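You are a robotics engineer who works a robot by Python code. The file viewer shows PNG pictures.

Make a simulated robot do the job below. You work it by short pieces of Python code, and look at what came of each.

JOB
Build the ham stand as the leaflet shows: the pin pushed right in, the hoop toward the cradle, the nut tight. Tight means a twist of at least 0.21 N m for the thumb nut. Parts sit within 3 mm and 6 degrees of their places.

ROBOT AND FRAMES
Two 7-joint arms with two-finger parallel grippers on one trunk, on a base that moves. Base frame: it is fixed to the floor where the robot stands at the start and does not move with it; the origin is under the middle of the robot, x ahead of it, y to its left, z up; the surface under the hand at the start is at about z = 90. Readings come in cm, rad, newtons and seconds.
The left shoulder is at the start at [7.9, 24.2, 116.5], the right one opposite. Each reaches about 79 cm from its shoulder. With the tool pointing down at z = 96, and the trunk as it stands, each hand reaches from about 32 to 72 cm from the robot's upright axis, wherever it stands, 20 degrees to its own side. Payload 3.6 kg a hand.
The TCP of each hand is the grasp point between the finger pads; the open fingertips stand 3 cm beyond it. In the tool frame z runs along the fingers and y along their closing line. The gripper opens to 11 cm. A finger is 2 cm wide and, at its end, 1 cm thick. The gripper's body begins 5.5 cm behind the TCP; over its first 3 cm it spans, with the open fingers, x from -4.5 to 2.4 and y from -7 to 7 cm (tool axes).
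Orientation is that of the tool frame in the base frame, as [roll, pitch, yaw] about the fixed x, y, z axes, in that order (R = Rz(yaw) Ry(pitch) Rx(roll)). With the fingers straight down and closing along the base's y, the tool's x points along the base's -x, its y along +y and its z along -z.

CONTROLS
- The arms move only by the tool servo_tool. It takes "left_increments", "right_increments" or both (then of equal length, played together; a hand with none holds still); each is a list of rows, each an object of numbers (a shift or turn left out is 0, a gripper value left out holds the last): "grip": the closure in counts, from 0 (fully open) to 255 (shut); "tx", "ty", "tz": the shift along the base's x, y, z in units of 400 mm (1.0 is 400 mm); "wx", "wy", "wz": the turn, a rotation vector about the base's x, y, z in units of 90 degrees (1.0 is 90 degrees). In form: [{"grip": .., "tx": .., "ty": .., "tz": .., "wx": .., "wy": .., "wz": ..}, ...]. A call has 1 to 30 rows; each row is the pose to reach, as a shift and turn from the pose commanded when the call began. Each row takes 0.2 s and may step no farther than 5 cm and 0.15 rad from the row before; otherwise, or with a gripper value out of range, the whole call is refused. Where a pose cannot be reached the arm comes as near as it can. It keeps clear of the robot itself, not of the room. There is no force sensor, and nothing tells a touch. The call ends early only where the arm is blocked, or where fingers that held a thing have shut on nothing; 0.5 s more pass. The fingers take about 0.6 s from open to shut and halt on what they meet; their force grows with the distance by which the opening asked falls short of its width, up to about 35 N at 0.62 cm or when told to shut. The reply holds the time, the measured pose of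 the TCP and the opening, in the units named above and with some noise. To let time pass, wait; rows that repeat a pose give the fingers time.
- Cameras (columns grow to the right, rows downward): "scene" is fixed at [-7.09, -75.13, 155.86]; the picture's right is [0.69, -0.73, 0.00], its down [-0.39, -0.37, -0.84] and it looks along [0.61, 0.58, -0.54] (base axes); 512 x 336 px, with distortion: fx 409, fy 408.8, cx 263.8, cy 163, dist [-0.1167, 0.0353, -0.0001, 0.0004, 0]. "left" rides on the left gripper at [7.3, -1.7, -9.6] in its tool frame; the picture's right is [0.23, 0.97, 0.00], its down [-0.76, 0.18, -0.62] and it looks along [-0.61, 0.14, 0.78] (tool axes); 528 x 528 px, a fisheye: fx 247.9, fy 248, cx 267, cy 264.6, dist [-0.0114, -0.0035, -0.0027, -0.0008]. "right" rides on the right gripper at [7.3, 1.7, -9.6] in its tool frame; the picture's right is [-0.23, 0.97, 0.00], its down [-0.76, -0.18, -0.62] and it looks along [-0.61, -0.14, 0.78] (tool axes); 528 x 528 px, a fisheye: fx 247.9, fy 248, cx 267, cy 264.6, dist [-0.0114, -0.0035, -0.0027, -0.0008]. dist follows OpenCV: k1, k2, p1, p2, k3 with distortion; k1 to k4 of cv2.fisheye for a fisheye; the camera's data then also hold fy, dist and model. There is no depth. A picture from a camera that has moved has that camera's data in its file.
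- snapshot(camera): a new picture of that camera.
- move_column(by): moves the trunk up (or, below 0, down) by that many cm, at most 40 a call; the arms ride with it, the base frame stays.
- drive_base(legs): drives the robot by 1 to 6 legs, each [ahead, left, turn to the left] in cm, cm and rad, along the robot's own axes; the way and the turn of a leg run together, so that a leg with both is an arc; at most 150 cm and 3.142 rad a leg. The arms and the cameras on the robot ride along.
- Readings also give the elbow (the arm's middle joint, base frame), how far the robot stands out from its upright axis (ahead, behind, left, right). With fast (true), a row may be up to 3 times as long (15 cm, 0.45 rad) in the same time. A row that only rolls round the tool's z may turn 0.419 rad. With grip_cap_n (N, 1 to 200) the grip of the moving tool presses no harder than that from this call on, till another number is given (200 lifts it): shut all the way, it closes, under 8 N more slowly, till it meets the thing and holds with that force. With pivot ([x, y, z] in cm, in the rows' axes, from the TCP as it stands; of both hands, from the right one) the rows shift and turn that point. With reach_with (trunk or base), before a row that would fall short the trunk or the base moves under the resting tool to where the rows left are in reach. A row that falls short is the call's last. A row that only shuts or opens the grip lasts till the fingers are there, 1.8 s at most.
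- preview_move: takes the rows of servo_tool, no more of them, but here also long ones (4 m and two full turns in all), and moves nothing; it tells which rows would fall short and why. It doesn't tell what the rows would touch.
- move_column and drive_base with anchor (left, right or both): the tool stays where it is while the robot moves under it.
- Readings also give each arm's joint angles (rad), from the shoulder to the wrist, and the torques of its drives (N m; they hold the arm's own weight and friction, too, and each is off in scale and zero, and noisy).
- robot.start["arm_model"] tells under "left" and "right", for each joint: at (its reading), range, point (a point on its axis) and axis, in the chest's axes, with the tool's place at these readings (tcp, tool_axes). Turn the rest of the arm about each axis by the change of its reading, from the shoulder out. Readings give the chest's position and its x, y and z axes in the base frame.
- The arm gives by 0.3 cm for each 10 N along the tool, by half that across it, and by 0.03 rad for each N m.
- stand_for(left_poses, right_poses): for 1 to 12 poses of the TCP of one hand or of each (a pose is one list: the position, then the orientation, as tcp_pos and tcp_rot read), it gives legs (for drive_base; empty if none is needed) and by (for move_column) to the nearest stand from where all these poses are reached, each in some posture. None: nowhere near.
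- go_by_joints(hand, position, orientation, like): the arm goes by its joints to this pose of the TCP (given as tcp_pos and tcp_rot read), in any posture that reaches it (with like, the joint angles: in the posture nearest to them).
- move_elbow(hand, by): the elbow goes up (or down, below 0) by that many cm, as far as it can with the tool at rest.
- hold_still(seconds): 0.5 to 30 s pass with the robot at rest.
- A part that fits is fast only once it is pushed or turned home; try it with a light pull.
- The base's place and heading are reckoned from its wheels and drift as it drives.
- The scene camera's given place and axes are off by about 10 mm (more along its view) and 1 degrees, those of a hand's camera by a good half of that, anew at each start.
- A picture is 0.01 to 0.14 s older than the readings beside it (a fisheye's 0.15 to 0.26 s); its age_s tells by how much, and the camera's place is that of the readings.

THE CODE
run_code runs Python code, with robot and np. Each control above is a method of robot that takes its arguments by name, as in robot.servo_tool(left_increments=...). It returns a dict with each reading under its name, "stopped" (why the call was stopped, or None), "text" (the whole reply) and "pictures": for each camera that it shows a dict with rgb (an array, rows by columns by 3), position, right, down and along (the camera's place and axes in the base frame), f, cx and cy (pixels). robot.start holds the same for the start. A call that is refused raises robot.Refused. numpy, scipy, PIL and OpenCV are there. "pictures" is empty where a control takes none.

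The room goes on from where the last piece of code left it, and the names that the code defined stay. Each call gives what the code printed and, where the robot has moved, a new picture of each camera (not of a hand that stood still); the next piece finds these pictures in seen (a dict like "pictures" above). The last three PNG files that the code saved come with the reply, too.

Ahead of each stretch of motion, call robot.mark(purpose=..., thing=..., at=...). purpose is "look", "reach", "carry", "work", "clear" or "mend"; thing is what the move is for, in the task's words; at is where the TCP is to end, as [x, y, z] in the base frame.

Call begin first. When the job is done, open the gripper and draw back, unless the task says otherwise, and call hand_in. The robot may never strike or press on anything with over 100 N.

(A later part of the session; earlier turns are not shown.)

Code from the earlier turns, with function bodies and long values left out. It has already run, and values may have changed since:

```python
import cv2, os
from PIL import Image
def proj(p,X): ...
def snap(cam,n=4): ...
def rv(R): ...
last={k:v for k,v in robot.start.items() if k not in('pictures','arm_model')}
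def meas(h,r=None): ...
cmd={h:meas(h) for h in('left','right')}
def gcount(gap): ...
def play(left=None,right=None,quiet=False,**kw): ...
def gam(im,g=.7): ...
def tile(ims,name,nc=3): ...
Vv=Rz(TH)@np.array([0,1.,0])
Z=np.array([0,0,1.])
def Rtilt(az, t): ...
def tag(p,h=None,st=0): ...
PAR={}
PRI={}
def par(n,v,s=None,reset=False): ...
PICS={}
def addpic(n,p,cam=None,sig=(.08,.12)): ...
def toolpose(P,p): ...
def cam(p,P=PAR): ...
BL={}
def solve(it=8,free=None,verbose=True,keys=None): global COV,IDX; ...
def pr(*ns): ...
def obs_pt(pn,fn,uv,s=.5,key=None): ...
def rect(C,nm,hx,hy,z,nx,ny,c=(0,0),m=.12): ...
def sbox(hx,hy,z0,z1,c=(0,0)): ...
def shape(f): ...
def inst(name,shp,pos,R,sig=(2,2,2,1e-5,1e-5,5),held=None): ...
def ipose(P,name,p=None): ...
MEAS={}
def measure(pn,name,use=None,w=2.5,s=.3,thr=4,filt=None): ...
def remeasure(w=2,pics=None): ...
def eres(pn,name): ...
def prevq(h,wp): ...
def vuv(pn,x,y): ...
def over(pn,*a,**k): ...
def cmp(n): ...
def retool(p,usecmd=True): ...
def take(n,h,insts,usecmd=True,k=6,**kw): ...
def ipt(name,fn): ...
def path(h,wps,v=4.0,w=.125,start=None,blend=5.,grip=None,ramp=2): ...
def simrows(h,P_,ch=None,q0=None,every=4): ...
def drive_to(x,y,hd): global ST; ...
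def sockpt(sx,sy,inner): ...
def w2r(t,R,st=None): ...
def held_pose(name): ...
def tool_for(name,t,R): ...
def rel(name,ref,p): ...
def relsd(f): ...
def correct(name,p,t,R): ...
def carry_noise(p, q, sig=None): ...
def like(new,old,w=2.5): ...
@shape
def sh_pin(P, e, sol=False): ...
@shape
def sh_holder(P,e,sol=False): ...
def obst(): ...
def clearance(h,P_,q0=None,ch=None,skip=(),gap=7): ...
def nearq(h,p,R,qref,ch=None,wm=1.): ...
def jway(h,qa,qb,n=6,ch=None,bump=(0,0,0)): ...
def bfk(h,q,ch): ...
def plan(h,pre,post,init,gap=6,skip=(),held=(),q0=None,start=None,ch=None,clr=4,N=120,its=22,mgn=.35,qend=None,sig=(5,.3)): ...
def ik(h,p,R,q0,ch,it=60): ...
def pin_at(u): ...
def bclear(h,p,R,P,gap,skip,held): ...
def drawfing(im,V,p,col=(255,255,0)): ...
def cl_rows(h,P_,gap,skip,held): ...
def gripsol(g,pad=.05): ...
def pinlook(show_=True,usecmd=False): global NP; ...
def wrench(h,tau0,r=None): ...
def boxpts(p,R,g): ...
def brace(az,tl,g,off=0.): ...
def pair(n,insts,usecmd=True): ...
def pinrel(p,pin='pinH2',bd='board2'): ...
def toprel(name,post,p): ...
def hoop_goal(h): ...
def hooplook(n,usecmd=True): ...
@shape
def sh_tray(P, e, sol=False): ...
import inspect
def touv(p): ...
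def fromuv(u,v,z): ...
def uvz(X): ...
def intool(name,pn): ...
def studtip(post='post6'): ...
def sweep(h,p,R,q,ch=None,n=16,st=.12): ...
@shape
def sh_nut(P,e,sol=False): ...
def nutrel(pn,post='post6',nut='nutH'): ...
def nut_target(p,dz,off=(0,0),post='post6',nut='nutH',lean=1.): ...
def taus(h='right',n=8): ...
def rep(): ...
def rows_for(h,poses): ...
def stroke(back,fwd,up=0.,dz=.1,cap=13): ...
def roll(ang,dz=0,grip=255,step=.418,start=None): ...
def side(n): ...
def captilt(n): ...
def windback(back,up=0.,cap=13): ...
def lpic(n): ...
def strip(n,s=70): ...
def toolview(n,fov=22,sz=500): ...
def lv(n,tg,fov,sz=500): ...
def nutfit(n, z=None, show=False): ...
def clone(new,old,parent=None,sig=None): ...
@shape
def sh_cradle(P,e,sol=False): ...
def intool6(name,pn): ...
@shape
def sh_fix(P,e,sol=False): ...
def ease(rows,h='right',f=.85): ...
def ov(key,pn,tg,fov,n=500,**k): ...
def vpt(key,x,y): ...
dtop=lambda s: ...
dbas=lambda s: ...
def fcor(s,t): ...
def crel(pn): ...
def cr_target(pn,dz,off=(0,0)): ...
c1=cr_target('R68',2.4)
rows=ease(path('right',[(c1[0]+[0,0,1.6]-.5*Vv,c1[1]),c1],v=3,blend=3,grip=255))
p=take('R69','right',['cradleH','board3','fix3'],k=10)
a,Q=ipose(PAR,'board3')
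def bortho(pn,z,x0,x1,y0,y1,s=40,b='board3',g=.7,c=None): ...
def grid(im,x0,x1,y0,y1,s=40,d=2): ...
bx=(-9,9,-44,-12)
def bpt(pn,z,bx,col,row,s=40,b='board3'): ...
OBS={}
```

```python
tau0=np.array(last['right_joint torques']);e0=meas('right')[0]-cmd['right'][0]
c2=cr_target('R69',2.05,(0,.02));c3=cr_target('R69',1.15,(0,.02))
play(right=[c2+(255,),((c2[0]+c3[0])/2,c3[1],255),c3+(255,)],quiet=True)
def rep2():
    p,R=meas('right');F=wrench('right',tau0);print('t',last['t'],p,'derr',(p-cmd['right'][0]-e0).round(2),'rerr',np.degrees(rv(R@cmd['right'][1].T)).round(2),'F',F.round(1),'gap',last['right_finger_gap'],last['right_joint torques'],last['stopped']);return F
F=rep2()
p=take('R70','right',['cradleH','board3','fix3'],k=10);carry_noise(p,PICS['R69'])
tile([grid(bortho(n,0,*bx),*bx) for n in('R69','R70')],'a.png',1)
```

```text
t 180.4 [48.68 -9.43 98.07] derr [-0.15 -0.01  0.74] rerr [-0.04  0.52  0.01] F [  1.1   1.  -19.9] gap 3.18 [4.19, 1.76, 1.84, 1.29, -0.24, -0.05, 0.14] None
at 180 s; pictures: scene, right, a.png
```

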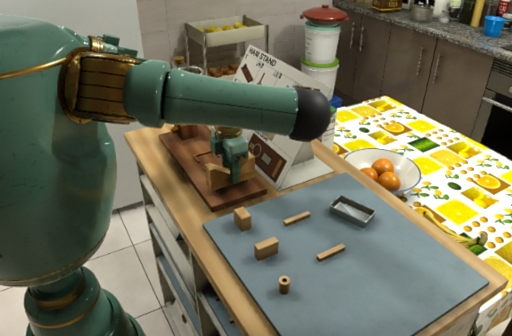

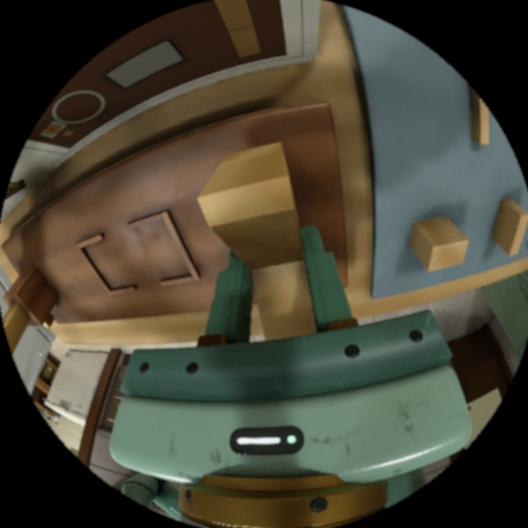

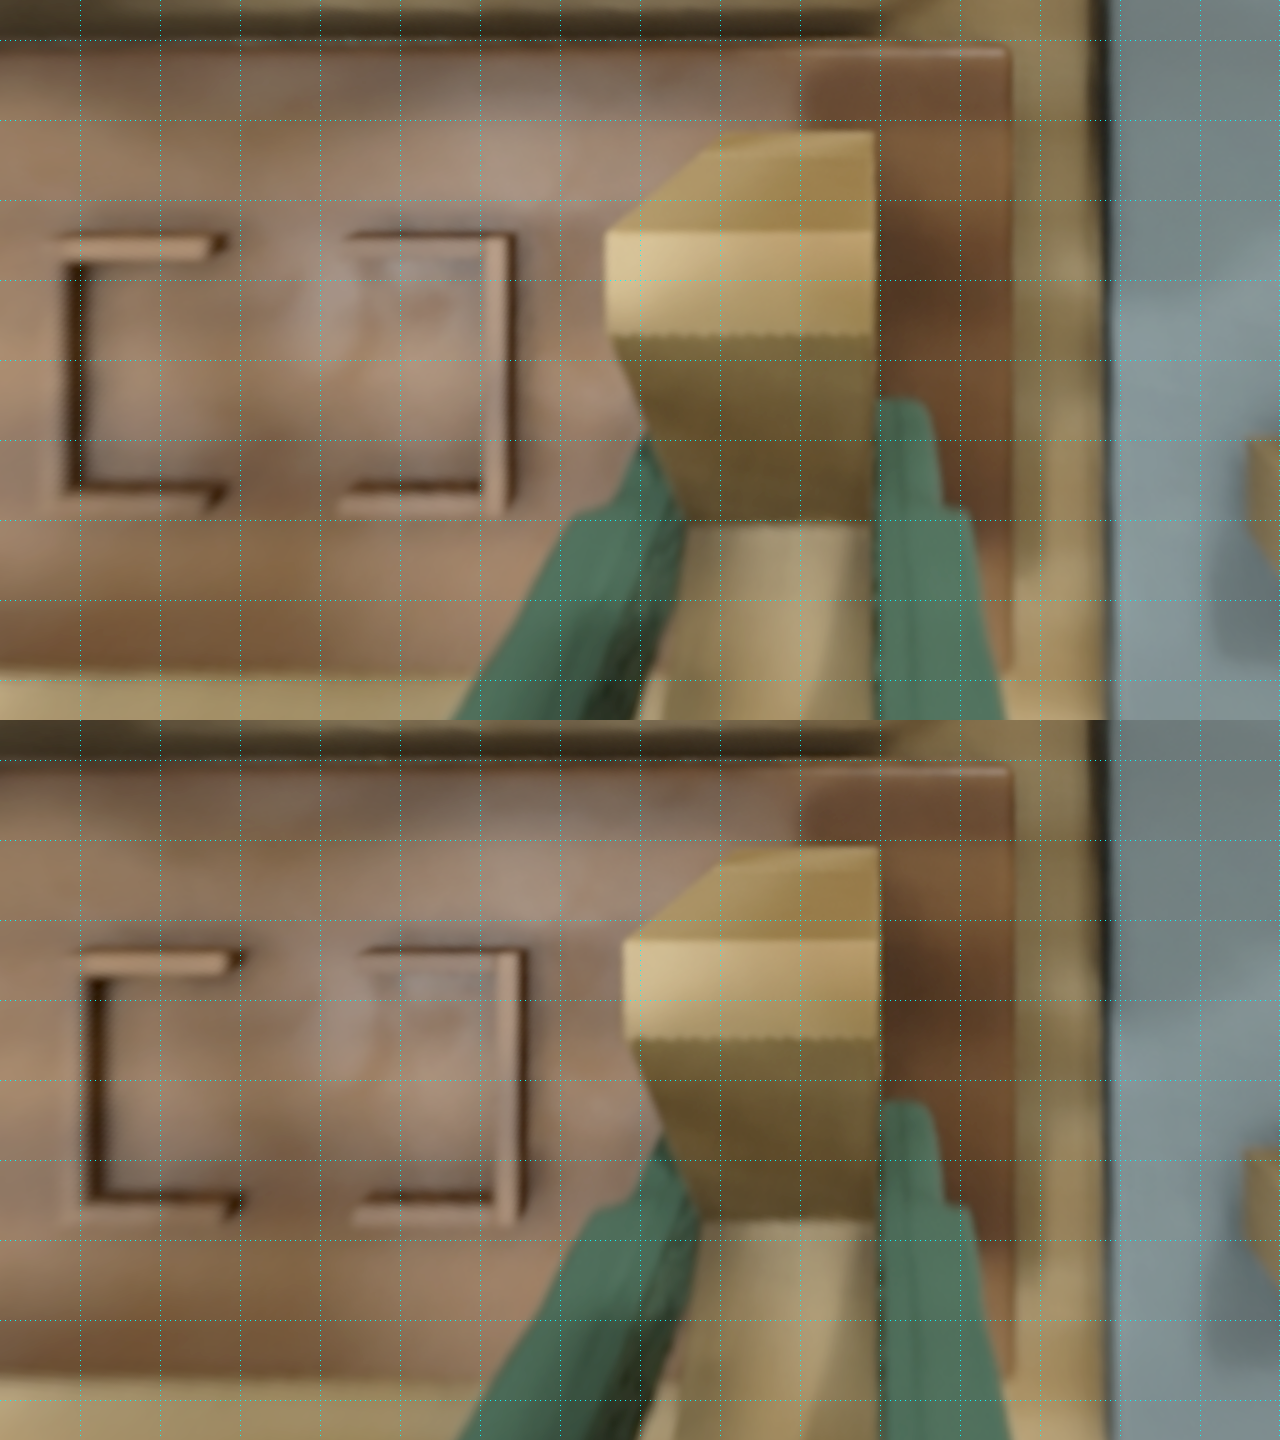

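```python
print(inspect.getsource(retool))
retool(PICS['R70'],False)
def track(new,old,pts,hw=1.2,s=20):
    # match small board-plane patches (x,y,z in the board frame) between two near views
    out={}
    for nm,(x,y,z) in pts.items():
        b=(x-hw,x+hw,y-hw,y+hw);m=.6;B=(x-hw-m,x+hw+m,y-hw-m,y+hw+m)
        b=tuple(np.array(b)+[0,1e-6,0,1e-6]);B=tuple(np.array(B)+[0,1e-6,0,1e-6])
        hp_=lambda im:(lambda f:f-cv2.GaussianBlur(f,(0,0),8))(np.log(im.astype(np.float32)+10))
        k=int(round(m*s));T=hp_(bortho(old,z,*B,s=s))[k:-k,k:-k];I=hp_(bortho(new,z,*B,s=s))
        r=cv2.matchTemplate(I,T,cv2.TM_CCOEFF_NORMED);i,j=np.unravel_index(r.argmax(),r.shape)
        if min(i,j)<1 or max(i,j)>=len(r)-1 or r.max()<.6: continue
        di=.5*(r[i-1,j]-r[i+1,j])/(r[i-1,j]-2*r[i,j]+r[i+1,j]);dj=.5*(r[i,j-1]-r[i,j+1])/(r[i,j-1]-2*r[i,j]+r[i,j+1])
        d=-np.array([i+di-k,j+dj-k])/s;a,Q=ipose(PAR,'board3');out[nm]=(d.round(2),round(float(r.max()),2))
        par('b_'+nm,[x,y,z],[1,1,.1])
        f=ipt('board3',lambda P,nm=nm:P['b_'+nm])
        if (old,'pt',nm) not in BL: obs_pt(old,f,proj(cam(PICS[old]),a+Q@[x,y,z]),.25,key=nm)
        obs_pt(new,f,proj(cam(PICS[new]),a+Q@[x+d[0],y+d[1],z]),.25,key=nm)
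    print(out)
TP={'t1':(3.1,-24.7,.4),'t2':(-3.1,-24.7,.4),'t3':(3.1,-17.6,.4),'t4':(-3.1,-17.6,.4),'t5':(3.1,-14.2,.4),'t6':(-3.1,-14.2,.4),'t7':(7.8,-37.3,0),'t8':(-3.1,-21,.4),'t9':(-9,-40,-1)}
track('R70','R69',TP);like('R70','R69',2);solve();remeasure(1.5,['R70']);solve()
eres('R70','cradleH');print(relsd(crel('R69')));print(relsd(crel('R70')))
print([n for n in PICS if n[0]=='S'])
S_=addpic('S70',tag(snap('scene',10),'scene',0));S_['insts']=['board3','fix3','cradleH'];S_['with']='R70'
a,Q=ipose(PAR,'board3')
tile([over('S70',a+Q@[0,-32.3,3],12,800,draw=False),over('S70',a+Q@[0,-32.3,3],12,800)],'a.png',2)
```

```text
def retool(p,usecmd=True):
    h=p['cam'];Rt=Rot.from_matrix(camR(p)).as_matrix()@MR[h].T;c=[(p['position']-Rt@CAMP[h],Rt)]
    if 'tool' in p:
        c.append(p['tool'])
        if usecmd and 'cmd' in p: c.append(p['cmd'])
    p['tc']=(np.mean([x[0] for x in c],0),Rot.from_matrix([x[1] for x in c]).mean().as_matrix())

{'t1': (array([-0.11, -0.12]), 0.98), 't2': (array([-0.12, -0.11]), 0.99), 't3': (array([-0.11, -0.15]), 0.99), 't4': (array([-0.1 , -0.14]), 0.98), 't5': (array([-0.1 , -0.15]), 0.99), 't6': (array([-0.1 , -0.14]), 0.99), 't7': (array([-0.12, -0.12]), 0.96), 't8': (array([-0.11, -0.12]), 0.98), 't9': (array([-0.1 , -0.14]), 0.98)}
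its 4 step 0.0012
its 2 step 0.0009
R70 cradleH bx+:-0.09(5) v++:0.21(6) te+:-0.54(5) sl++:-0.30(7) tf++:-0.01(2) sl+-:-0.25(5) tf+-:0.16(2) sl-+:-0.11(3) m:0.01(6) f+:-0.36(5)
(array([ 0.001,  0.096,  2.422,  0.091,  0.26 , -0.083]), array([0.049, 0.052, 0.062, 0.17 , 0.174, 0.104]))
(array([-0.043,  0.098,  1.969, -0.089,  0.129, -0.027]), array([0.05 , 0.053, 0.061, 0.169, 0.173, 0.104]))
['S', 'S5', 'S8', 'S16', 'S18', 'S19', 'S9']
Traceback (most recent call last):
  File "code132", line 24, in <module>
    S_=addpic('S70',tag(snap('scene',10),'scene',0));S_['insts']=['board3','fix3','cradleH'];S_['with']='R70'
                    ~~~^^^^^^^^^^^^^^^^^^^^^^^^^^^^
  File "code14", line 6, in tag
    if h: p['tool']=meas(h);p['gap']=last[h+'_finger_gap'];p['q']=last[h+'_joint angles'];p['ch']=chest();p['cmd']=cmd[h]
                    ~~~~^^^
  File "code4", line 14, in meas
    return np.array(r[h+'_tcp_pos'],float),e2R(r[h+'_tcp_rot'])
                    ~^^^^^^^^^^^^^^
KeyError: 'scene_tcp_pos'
at 180 s; pictures: none, as the robot has not moved
```

```python
S_=addpic('S70',tag(snap('scene',10),None,0));S_['insts']=['board3','fix3','cradleH'];S_['with']='R70'
a,Q=ipose(PAR,'board3')
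tile([ov('s1','S70',a+Q@[0,-32.3,3],11,800,draw=False),over('S70',a+Q@[0,-32.3,3],11,800)],'a.png',2)
b2=(-9,9,-39,-23)
tile([grid(bortho(n,z,*b2,b=b),*b2,d=1) for z in(0,1.95) for n,b in(('R68','board3'),('R43','board2'))],'b.png',2)
```

```text
at 180 s; pictures: a.png, b.png
```

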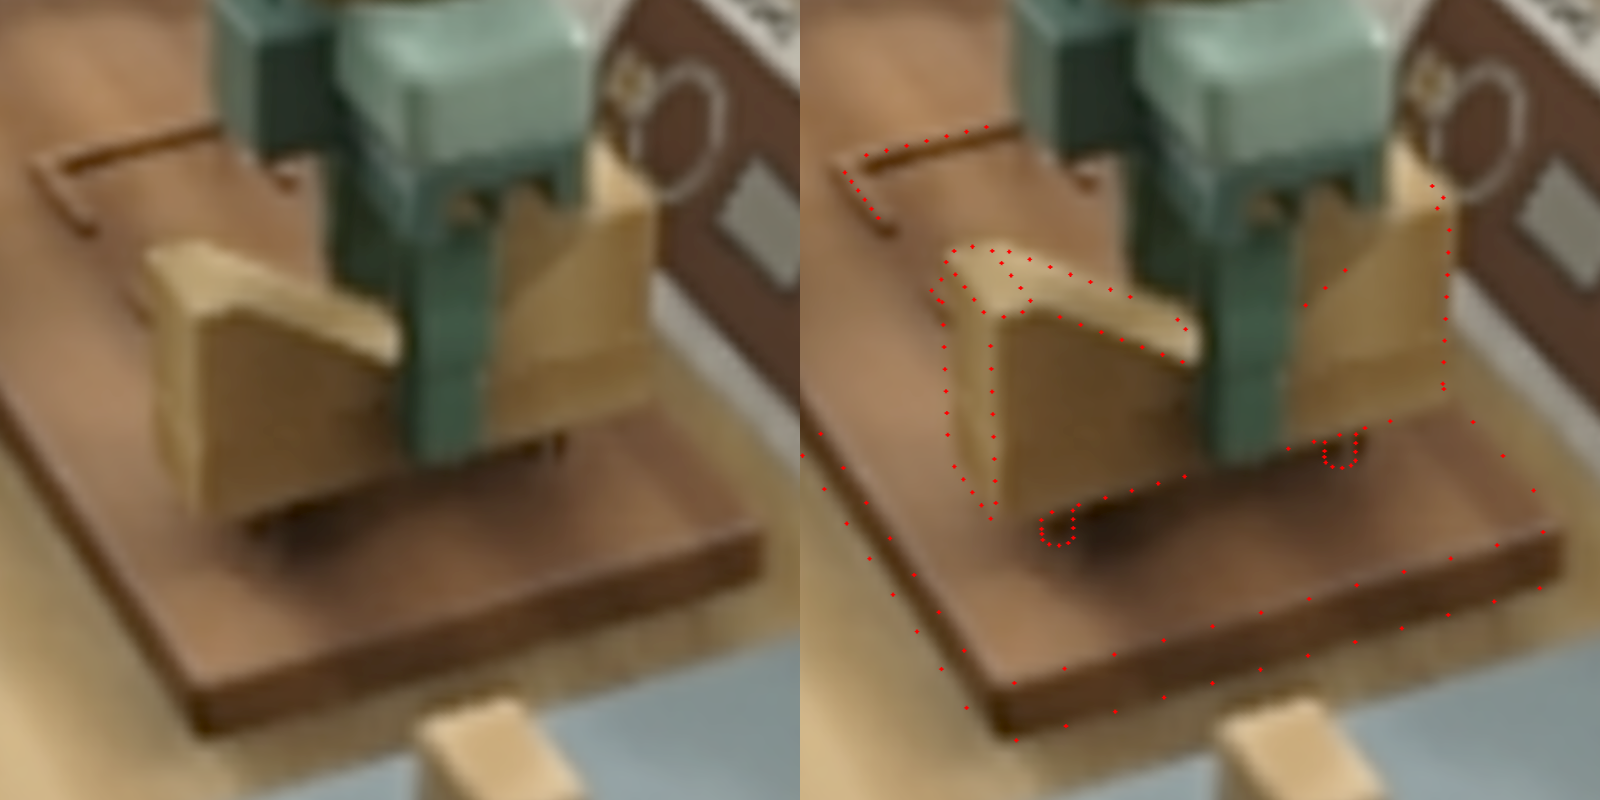

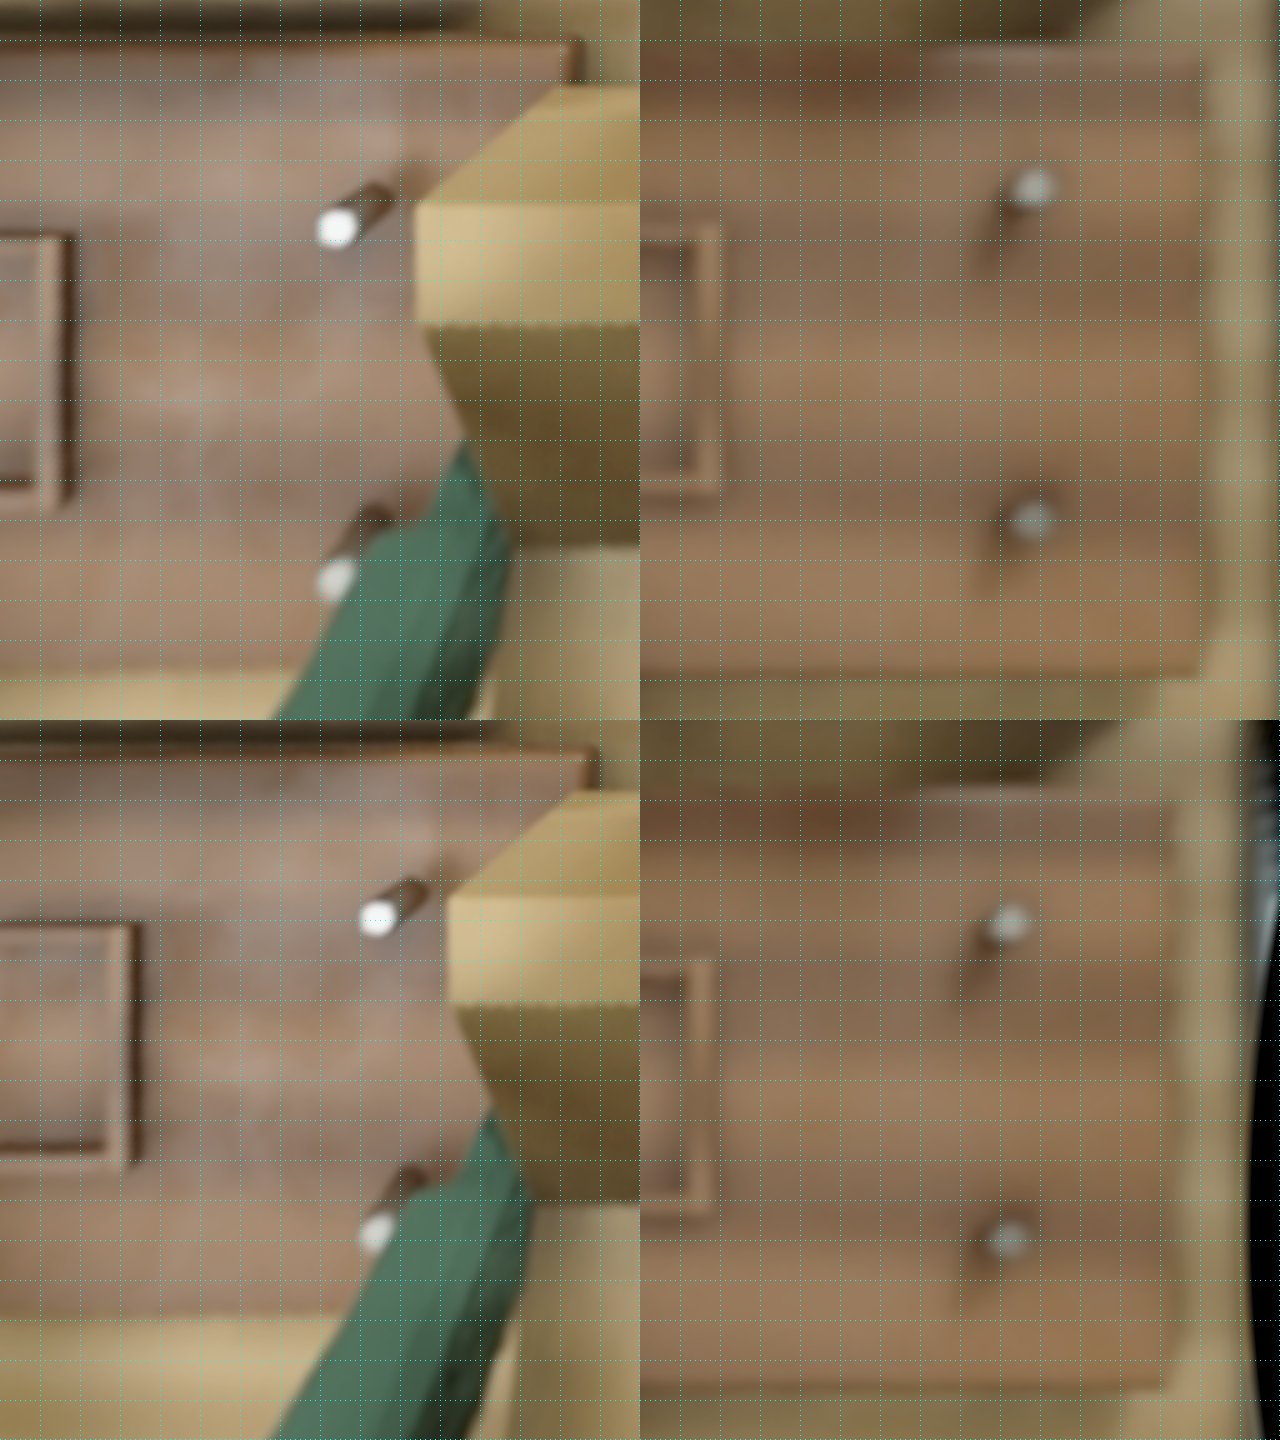

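```python
PRI['d_dow']=(np.array([0,3.97,-32.45,.4,1.97]),np.array([.1,.1,.3,.05,.02]));solve();pr('d_dow');e=crel('R70')();print(e)
a,Q=ipose(PAR,'board3');Ub,Vb=Q[:,0].copy(),Q[:,1].copy()
p_,R0_=cmd['right']
p1=p_+[0,0,.58];p2=p1+.07*Ub-.18*Vb
play(right=[(p1,R0_,255),(p2,R0_,255),(p2-[0,0,.15],R0_,255)],quiet=True);F=rep2()
def cpic(n,old):
    p=take('R%d'%n,'right',['cradleH','board3','fix3'],False,k=10);carry_noise(p,PICS[old])
    track('R%d'%n,'R69',TP);like('R%d'%n,old,2);solve();remeasure(1.5,['R%d'%n]);solve();eres('R%d'%n,'cradleH');print(crel('R%d'%n)().round(3))
cpic(71,'R70')
```

```text
its 3 step 0.0024
d_dow [  0.022   3.975 -32.371   0.4     1.946] +- [0.024 0.021 0.057 0.05  0.019]
[-0.074  0.138  1.99  -0.143  0.096 -0.011]
t 181.4 [48.79 -9.64 97.77] derr [-0.06 -0.03  0.01] rerr [-0.2   0.15 -0.05] F [ 0.5 -0.6 -0. ] gap 3.18 [10.05, 3.24, 6.4, 2.7, -0.13, -0.27, 0.05] None
{'t1': (array([0.12, 0.06]), 0.98), 't2': (array([0.14, 0.07]), 0.98), 't3': (array([0.13, 0.03]), 0.98), 't4': (array([0.16, 0.03]), 0.98), 't5': (array([ 0.13, -0.  ]), 0.99), 't6': (array([0.17, 0.03]), 0.99), 't7': (array([0.11, 0.09]), 0.97), 't8': (array([0.15, 0.07]), 0.99), 't9': (array([0.27, 0.11]), 0.99)}
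its 5 step 0.0012
its 3 step 0.001
R71 cradleH bx+:-0.08(5) v++:0.16(6) te+:-0.71(5) sl++:-0.33(7) tf++:-0.04(2) sl+-:-0.49(5) tf+-:0.22(2) sl-+:-0.17(3) m:0.00(6) f+:-0.59(5)
[ 0.035 -0.123  1.716 -0.2   -0.044 -0.055]
at 181 s; pictures: scene, right
```

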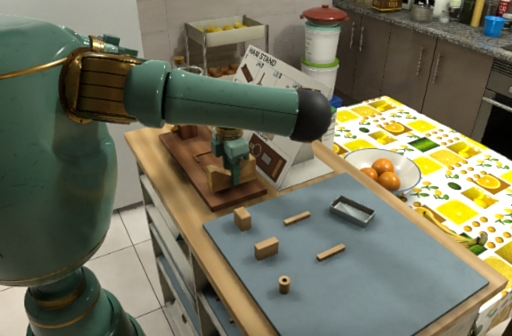

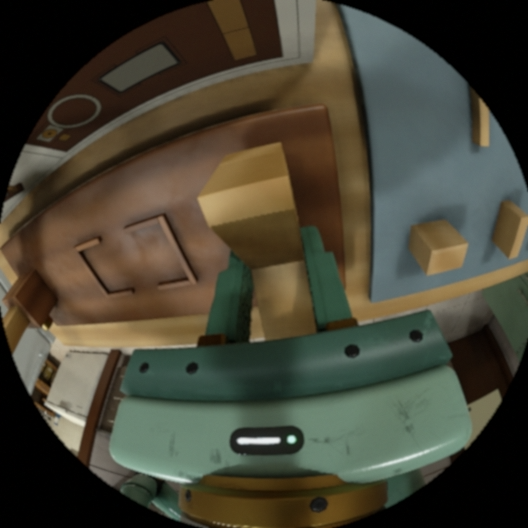

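```python
p_,R0_=cmd['right'];dn=w2r(np.zeros(3),np.eye(3))[1]@-Z
play(right=[(p_+.35*dn+.03*Vb,R0_,255),(p_+.7*dn+.04*Vb,R0_,255)],quiet=True);F=rep2()
if F[2]>-10:
    p_=cmd['right'][0]
    play(right=[(p_+.45*dn,R0_,255),(p_+.9*dn,R0_,255)],quiet=True);F=rep2()
    if F[2]>-15:
        robot.mark(purpose='work',thing='cradle',at=(p_+.95*dn).round(1).tolist())
        play(right=[(p_+1.5*dn,R0_,255)],quiet=True);F=rep2()
cpic(72,'R71')
```

```text
t 182.2 [48.82 -9.63 97.09] derr [-0.04 -0.06  0.03] rerr [-0.08  0.18 -0.1 ] F [-0.  -0.   0.3] gap 3.18 [9.84, 3.65, 6.45, 3.29, -0.06, -0.06, 0.06] None
t 182.9 [48.86 -9.43 96.25] derr [-0.01  0.14  0.09] rerr [-0.08  0.18 -0.04] F [-1.5 -0.4 -2.5] gap 3.18 [8.33, 3.16, 5.27, 3.58, 0.22, -0.06, 0.06] None
t 183.4 [48.84 -9.44 96.25] derr [-0.03  0.13  0.69] rerr [-0.08  0.18 -0.04] F [  1.3   3.  -19.7] gap 3.18 [4.98, 1.21, 2.1, 1.84, -0.29, 0.33, 0.08] None
{'t1': (array([-0.12,  0.08]), 0.97), 't2': (array([-0.17,  0.11]), 0.98), 't3': (array([-0.13,  0.12]), 0.97), 't4': (array([-0.16,  0.11]), 0.98), 't5': (array([-0.14,  0.1 ]), 0.98), 't6': (array([-0.16,  0.14]), 0.99), 't7': (array([-0.09,  0.04]), 0.97), 't8': (array([-0.18,  0.15]), 0.97), 't9': (array([0.17, 0.03]), 0.98)}
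its 8 step 0.002
its 3 step 0.0022
R72 cradleH bx+:0.02(5) v++:0.06(6) te+:-0.79(5) sl++:-0.12(6) tf++:-0.17(2) sl+-:-0.31(5) tf+-:0.23(2) sl-+:0.13(2) m:0.02(6) f+:-0.74(5)
[-0.041 -0.012  0.163 -0.071  0.099 -0.121]
at 183 s; pictures: scene, right
```

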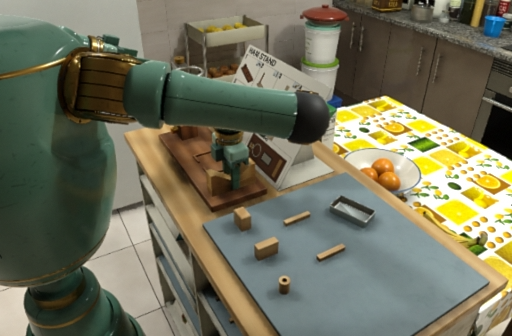

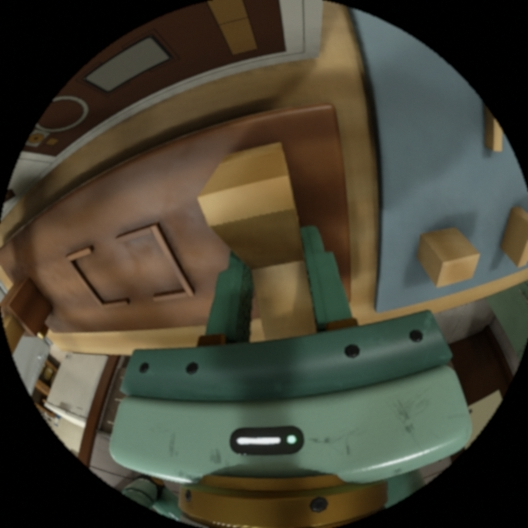

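```python
clone('cradleH2','cradleH')
for n in('R71','R72'):
    PICS[n]['insts']=['cradleH2','board3','fix3'];BL.pop((n,'edge','cradleH'));MEAS.pop((n,'cradleH'));measure(n,'cradleH2','v\\+\\+|te|sl|tf|bx\\+|m|f\\+',w=2)
S_=addpic('S72',tag(snap('scene',12),None,0));S_['insts']=['board3','fix3','cradleH2'];S_['with']='R72'
solve();remeasure(1.5,['R71','R72']);solve();pr('p_cradleH','p_cradleH2');eres('R72','cradleH2')
print(rel('cradleH2','board3',PICS['R72']))
a,Q=ipose(PAR,'board3')
tile([ov('s1','S72',a+Q@[0,-32.3,2],10,700,draw=False),over('S72',a+Q@[0,-32.3,2],10,700),over('R72',a+Q@[6,-32.3,0],40,700,draw=False),over('R72',a+Q@[6,-32.3,0],40,700)],'a.png',2)
```

```text
its 5 step 0.0012
its 3 step 0.0009
p_cradleH [-0.018  0.003  3.837  0.123 -0.084  0.09 ] +- [0.023 0.013 0.039 0.126 0.085 0.078]
p_cradleH2 [-0.033  0.009  3.834  0.114 -0.436  0.012] +- [0.023 0.016 0.04  0.158 0.092 0.091]
R72 cradleH2 bx+:-0.10(5) v++:0.18(6) te+:-0.15(5) sl++:0.04(6) tf++:-0.02(2) sl+-:-0.28(5) tf+-:0.17(2) sl-+:0.06(2) m:0.03(6) f+:-0.10(5)
(array([ -0.026, -32.4  ,   0.159]), array([-0.053,  0.34 , -0.041]))
at 183 s; pictures: a.png
```

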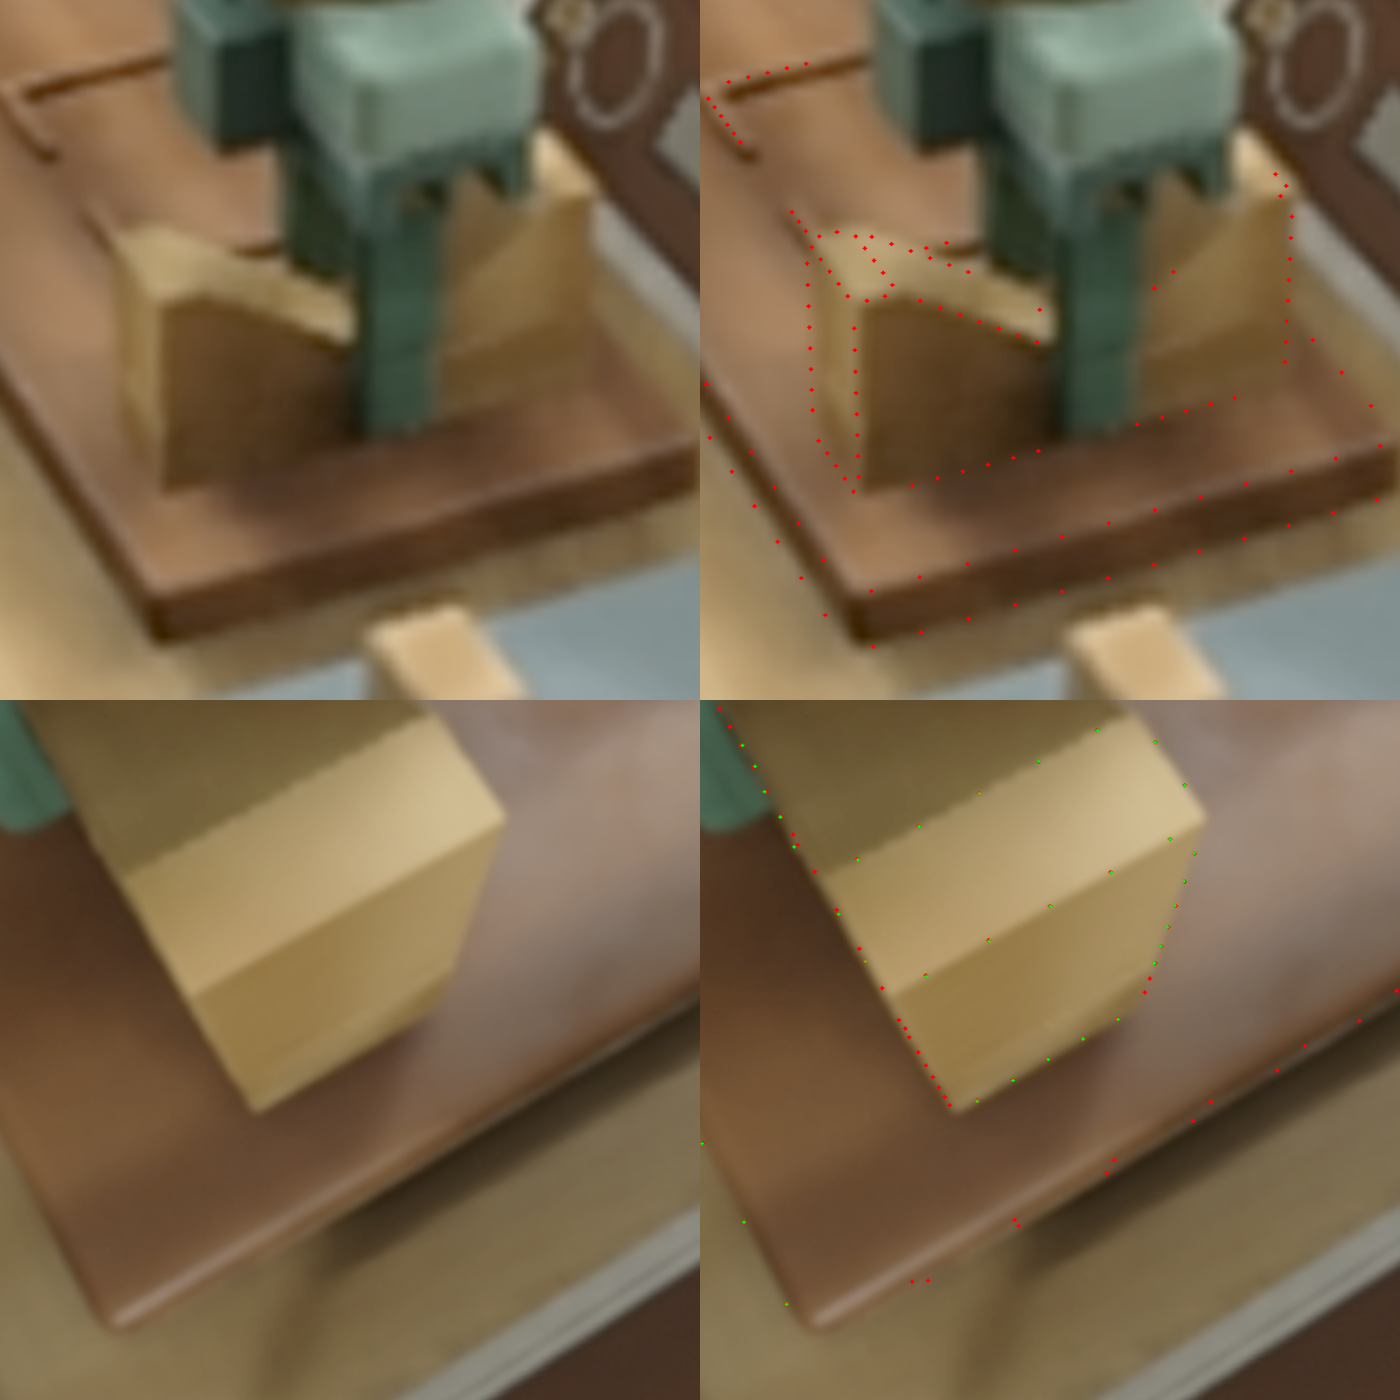

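```python
p_,R0_=cmd['right']
play(right=[(p_+.45*dn+.06*Vb,R0_,255)],quiet=True);F=rep2()
p=take('R73','right',['cradleH2','board3','fix3'],False,k=10)
A=PICS['R72']['rgb'].astype(int);B=p['rgb'].astype(int)
Image.fromarray(cv2.resize(np.clip(128+3*(B-A),0,255).astype(np.uint8),None,fx=1.6,fy=1.6)).save('c.png')
```

```text
t 184.1 [48.79 -9.62 96.13] derr [-0.09 -0.11  1.02] rerr [-0.01 -0.08 -0.16] F [  2.2   4.8 -27.1] gap 3.18 [3.28, 0.79, 1.07, 0.61, -0.31, 0.69, 0.04] None
at 184 s; pictures: scene, c.png
```

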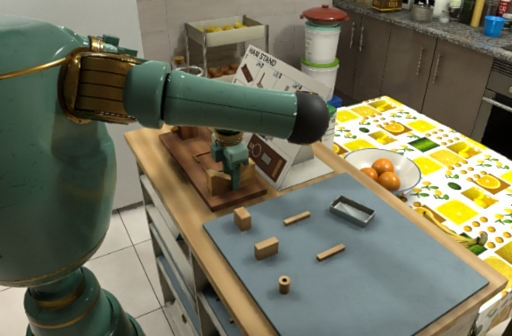

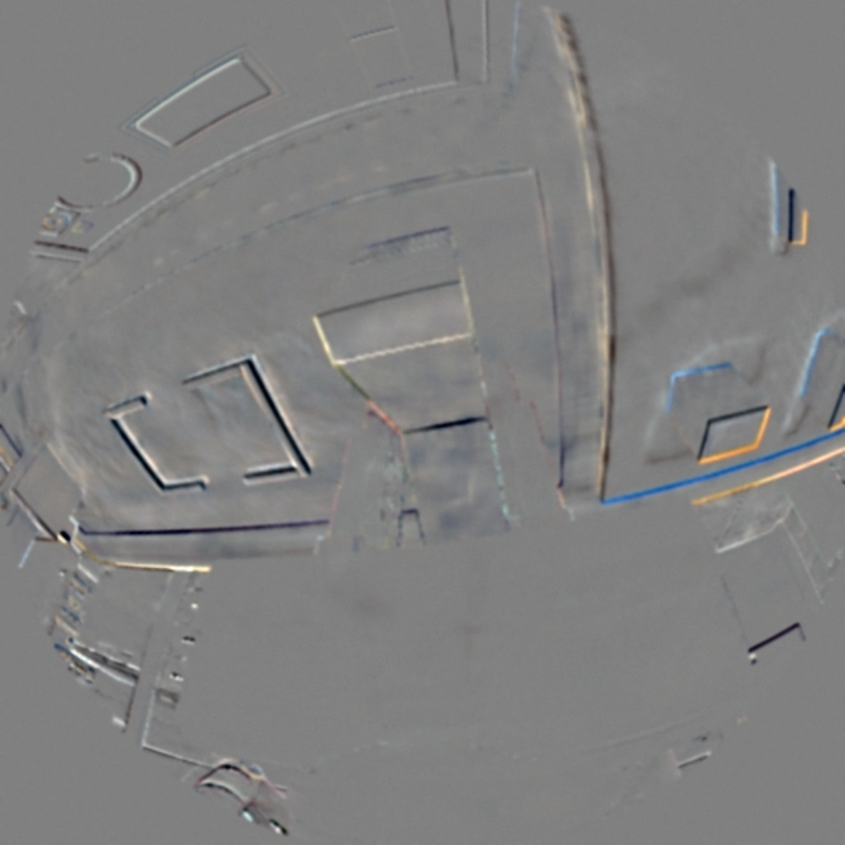

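```python
clone('cradleH3','cradleH2');PICS['R73']['insts']=['cradleH3','board3','fix3'];carry_noise(PICS['R73'],PICS['R72'])
track('R73','R69',TP);like('R73','R72',2);measure('R73','cradleH3','v\\+\\+|te|sl|tf|bx\\+|m|f\\+',w=2.5)
par('d_tr',[5.45,9.9,2.1,.25],[.2,.2,.15,.05])
@shape
def sh_tr(P,e,sol=False):
    W,L,H,t=P['d_tr'];C={}
    if sol: return [sbox(W/2,L/2,0,H)]
    rect(C,'t',W/2,L/2,H,7,11,m=.15);rect(C,'i',W/2-t,L/2-t,H+.005,7,11,m=.15);rect(C,'b',W/2,L/2,0,7,11,m=.15);return C
t_,R_t=ipose(PAR,'tray0');inst('tray1','tr',np.r_[t_[:2]+[0,-.08],91.18],R_t,sig=(.3,.3,.04,1e-5,1e-5,1))
for n in('R44','R45','R66','R67'):
    PICS[n]['insts']=[i for i in PICS[n]['insts'] if i!='tray0']+['tray1'];BL.pop((n,'edge','tray0'),None);MEAS.pop((n,'tray0'),None)
    measure(n,'tray1','ix|iy\\+|ty-',w=1.6)
solve();remeasure(1.3,['R73','R44','R45','R66','R67']);solve();pr('p_cradleH2','p_cradleH3','p_tray1','d_tr')
print(rel('cradleH2','board3',PICS['R72']));print(rel('cradleH3','board3',PICS['R73']))
tt,Rt_=ipose(PAR,'tray1')
tile([over(n,tt+[0,0,1.5],30,700) for n in('R44','R66')],'a.png',2)
azt=np.degrees(np.arctan2(Rt_[1,0],Rt_[0,0]))-90;print(azt)
TILT=-10
Rtp=Rtilt(azt,TILT);print(Rtp[:,2])
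gp=tt+[0,0,.6]-3*Rtp[:,2]
ht,Rht=w2r(gp+[0,0,3.4],Rtp)
p_,R0_=cmd['right'];p1=p_-1.05*dn
wps=[(p1+[0,0,7.5],R0_),((p1*.5+ht*.5)+[0,0,8],Rtilt(-55,-5)),(ht+[0,0,2.5],Rht),(ht,Rht)]
rows=ease(path('right',wps,v=4.2,blend=6,grip=gcount(7.5),start=(p1,R0_)))
q=simrows('right',rows,every=3);print([uvz(r[0]).round(1).tolist() for r in rows])
print(prevq('right',rows))
```

```text
{'t1': (array([ 0.12, -0.12]), 0.98), 't2': (array([ 0.12, -0.08]), 0.97), 't3': (array([ 0.14, -0.16]), 0.98), 't4': (array([ 0.15, -0.12]), 0.98), 't5': (array([ 0.14, -0.18]), 0.99), 't6': (array([ 0.17, -0.14]), 0.99), 't7': (array([ 0.07, -0.09]), 0.97), 't8': (array([ 0.13, -0.11]), 0.97), 't9': (array([ 0.37, -0.04]), 0.98)}
its 8 step 0.0027
its 6 step 0.0015
p_cradleH2 [-0.016  0.01   3.827  0.121 -0.47  -0.019] +- [0.023 0.016 0.039 0.158 0.091 0.091]
p_cradleH3 [-0.025  0.012  3.658  0.161 -0.812  0.036] +- [0.024 0.018 0.04  0.184 0.104 0.125]
p_tray1 [ 62.438 -37.664  91.175   0.      0.      0.336] +- [0.053 0.079 0.039 0.    0.    0.194]
d_tr [5.477 9.911 2.031 0.246] +- [0.088 0.065 0.066 0.044]
(array([ -0.002, -32.396,   0.178]), array([-0.043,  0.405, -0.032]))
(array([ -0.006, -32.41 ,   0.168]), array([ 0.045,  0.486, -0.068]))
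-85.41834024668817
[-0.014  0.173 -0.985]
   2 [ 1.24  1.31 -1.45  2.21  1.85 -1.7  -0.92] elbow [ 42. -38. 127.] wrist [ 49. -10. 122.]
   5 [ 1.25  1.5  -1.42  2.1   1.96 -1.63 -0.92] elbow [ 38. -42. 129.] wrist [ 53. -18. 123.]
   8 [ 1.24  1.61 -1.43  1.88  2.06 -1.56 -0.94] elbow [ 35. -44. 130.] wrist [ 57. -26. 123.]
   11 [ 1.2   1.62 -1.49  1.51  2.18 -1.43 -1.08] elbow [ 35. -44. 130.] wrist [ 61. -36. 121.]
   14 [ 1.15  1.55 -1.55  1.24  2.29 -1.32 -1.21] elbow [ 37. -43. 129.] wrist [ 63. -41. 117.]
   15 [ 1.14  1.54 -1.55  1.24  2.29 -1.32 -1.21] elbow [ 37. -42. 129.] wrist [ 63. -41. 117.]
  rows 16 err 0.001 margin 0.31 maxdq 0.17
[[0.0, -32.0, 97.3], [0.0, -32.0, 99.9], [0.5, -32.6, 102.8], [1.9, -34.2, 103.8], [3.7, -36.2, 104.1], [5.4, -38.2, 104.3], [7.1, -40.2, 104.6], [8.9, -42.3, 104.8], [10.8, -44.5, 104.6], [13.0, -47.0, 103.9], [15.2, -49.6, 103.0], [17.5, -52.2, 102.0], [19.8, -54.8, 101.0], [20.6, -55.8, 99.5], [20.6, -55.8, 98.4], [20.6, -55.8, 98.2]]
every row is in reach
at 184 s; pictures: scene, a.png
```

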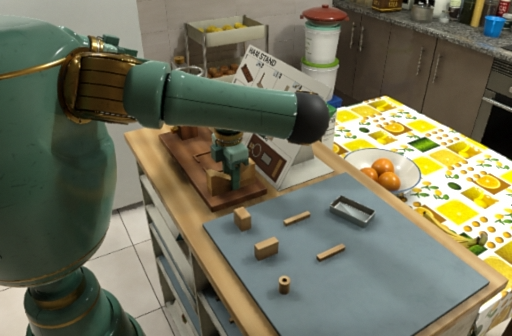

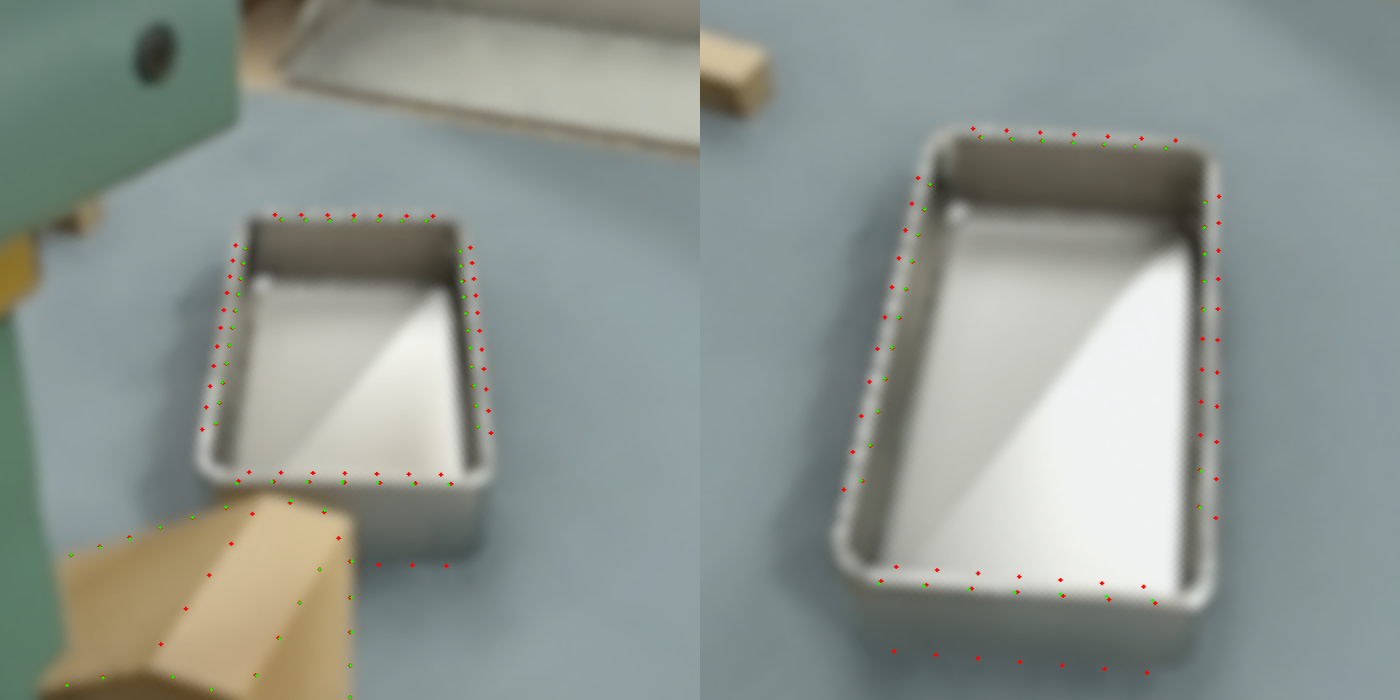

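```python
robot.mark(purpose='clear',thing='cradle',at=(p1+[0,0,7.5]).round(1).tolist())
p1=p_-.98*dn
play(right=[(p1,R0_,255),(p1,R0_,gcount(5.5))],quiet=True)
robot.mark(purpose='reach',thing='tray',at=(ht-[0,0,3.4]).round(1).tolist())
rows=ease(path('right',wps,v=4.2,blend=6,grip=gcount(7.5)))
play(right=rows)
t_,R_c=ipose(PAR,'cradleH3',PICS['R73']);a,Q=ipose(PAR,'board3')
inst('cradle1','cradle',[0,-32.4,.1],np.eye(3),sig=(.06,.06,.2,.2,.3,.4),held='board3')
p=take('R74','right',['tray1','board3','cradle1','post7','hoop3','nut1'],k=10);carry_noise(p,PICS['R66'])
tile([over('R74',tt+[0,0,1.5],60,800),over('R74',a+Q@[0,-32.4,1],25,800,draw=False)],'a.png',2)
```

```text
t 188.3 stopped None base [3.71, 2.13, 0.502] chest [5.77, 3.14, 130.7]
left [ 45.93  25.89 119.54] err [-0.186  0.026  0.368] rerr [ 0.02 -0.3   0.25] gap 10.47 
   q [0.908, 0.435, -0.934, 2.185, 0.752, -1.419, 1.107] tau [10.8, -0.64, 5.92, 2.16, -0.34, 0.53, 0.04] elbow [10.44, 46.04, 112.18]
right [ 62.64 -38.08  98.22] err [-0.255 -0.271  0.038] rerr [0.19 0.29 0.1 ] gap 7.5 
   q [1.059, 1.559, -1.47, 1.258, 2.288, -1.319, -1.204] tau [7.05, 7.5, 6.14, 0.52, 0.09, 0.02, 0.11] elbow [36.78, -43.05, 128.83]
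at 188 s; pictures: scene, right, a.png
```

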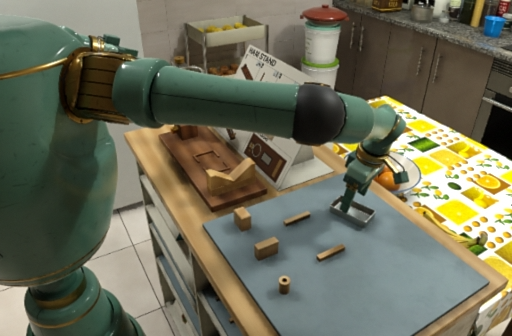

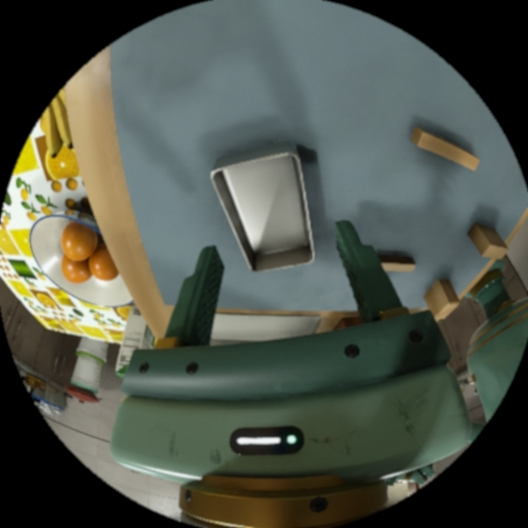

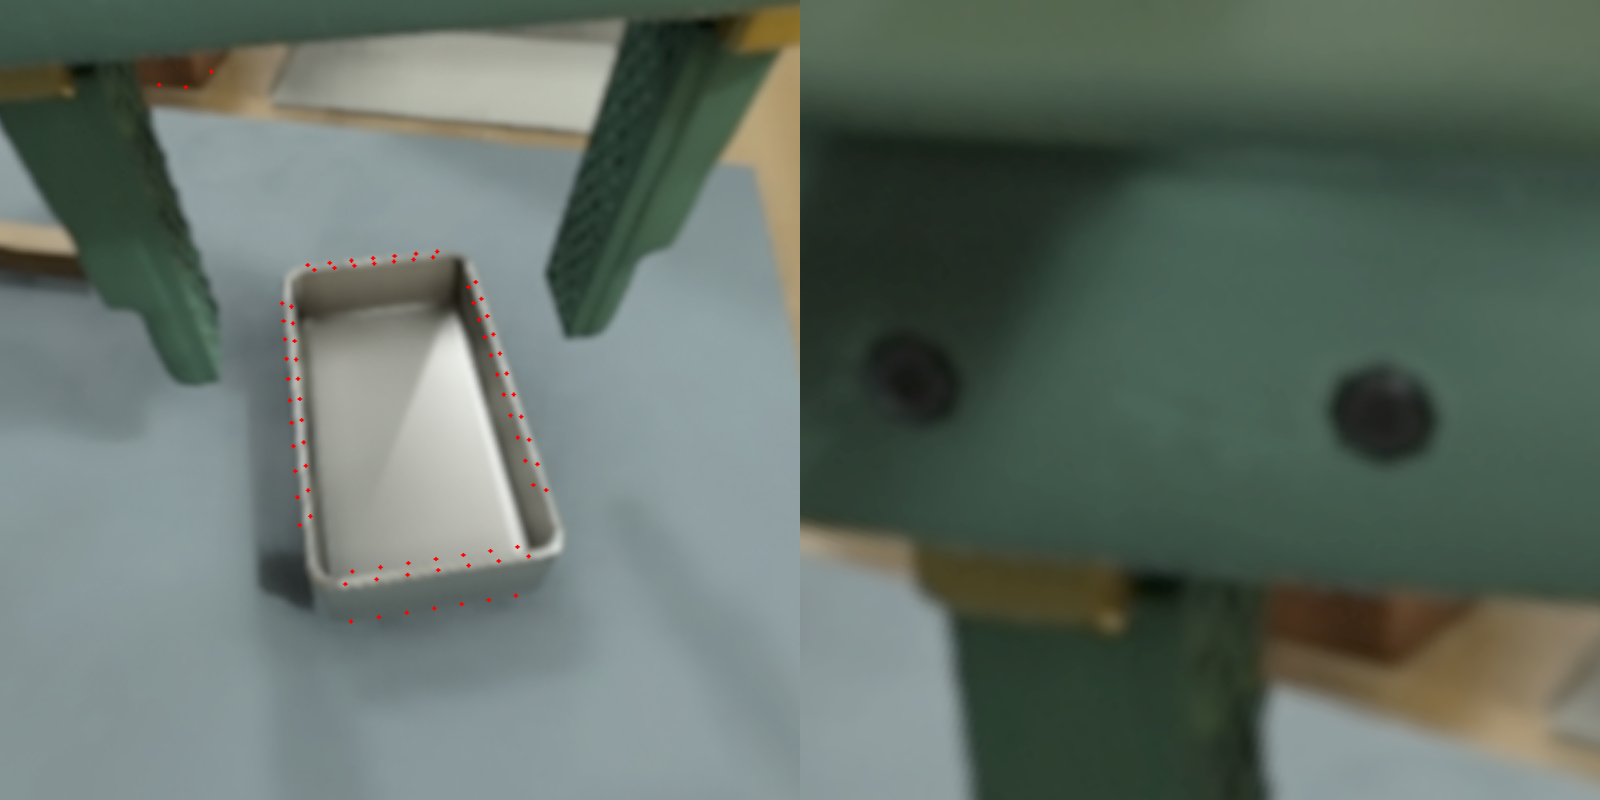

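```python
measure('R74','tray1','ix|iy\\+|ty-',w=2)
S_=addpic('S74',tag(snap('scene',16),None,0));S_['insts']=['board3','fix3','cradle1']
solve();remeasure(1.3,['R74']);solve();pr('p_tray1','d_tr','n_R74');eres('R74','tray1')
tt,Rt_=ipose(PAR,'tray1');a_,Q_=toolpose(PAR,PICS['R74'])
print('tip in tray frame',Rt_.T@(a_+3*Q_[:,2]-tt),np.degrees(rv(Rt_.T@Q_@Rtilt(-90,TILT).T)))
tile([over('S74',a+Q@[0,-32.3,2],11,800,draw=False),over('S74',a+Q@[0,-32.3,2],11,800)],'a.png',2)
```

```text
its 4 step 0.0022
its 5 step 0.0023
p_tray1 [ 62.452 -37.709  91.176   0.      0.      0.277] +- [0.052 0.077 0.039 0.    0.    0.179]
d_tr [5.479 9.877 2.043 0.248] +- [0.088 0.062 0.065 0.044]
n_R74 [-0.1    0.15   0.004  0.285  0.097  0.089] +- [0.052 0.05  0.056 0.229 0.253 0.198]
R74 tray1 ty-:-0.01(7) ix-:0.06(11) ix+:-0.07(11) iy+:-0.06(7)
tip in tray frame [-0.261  0.211  4.079] [0.413 0.294 0.21 ]
at 188 s; pictures: a.png
```

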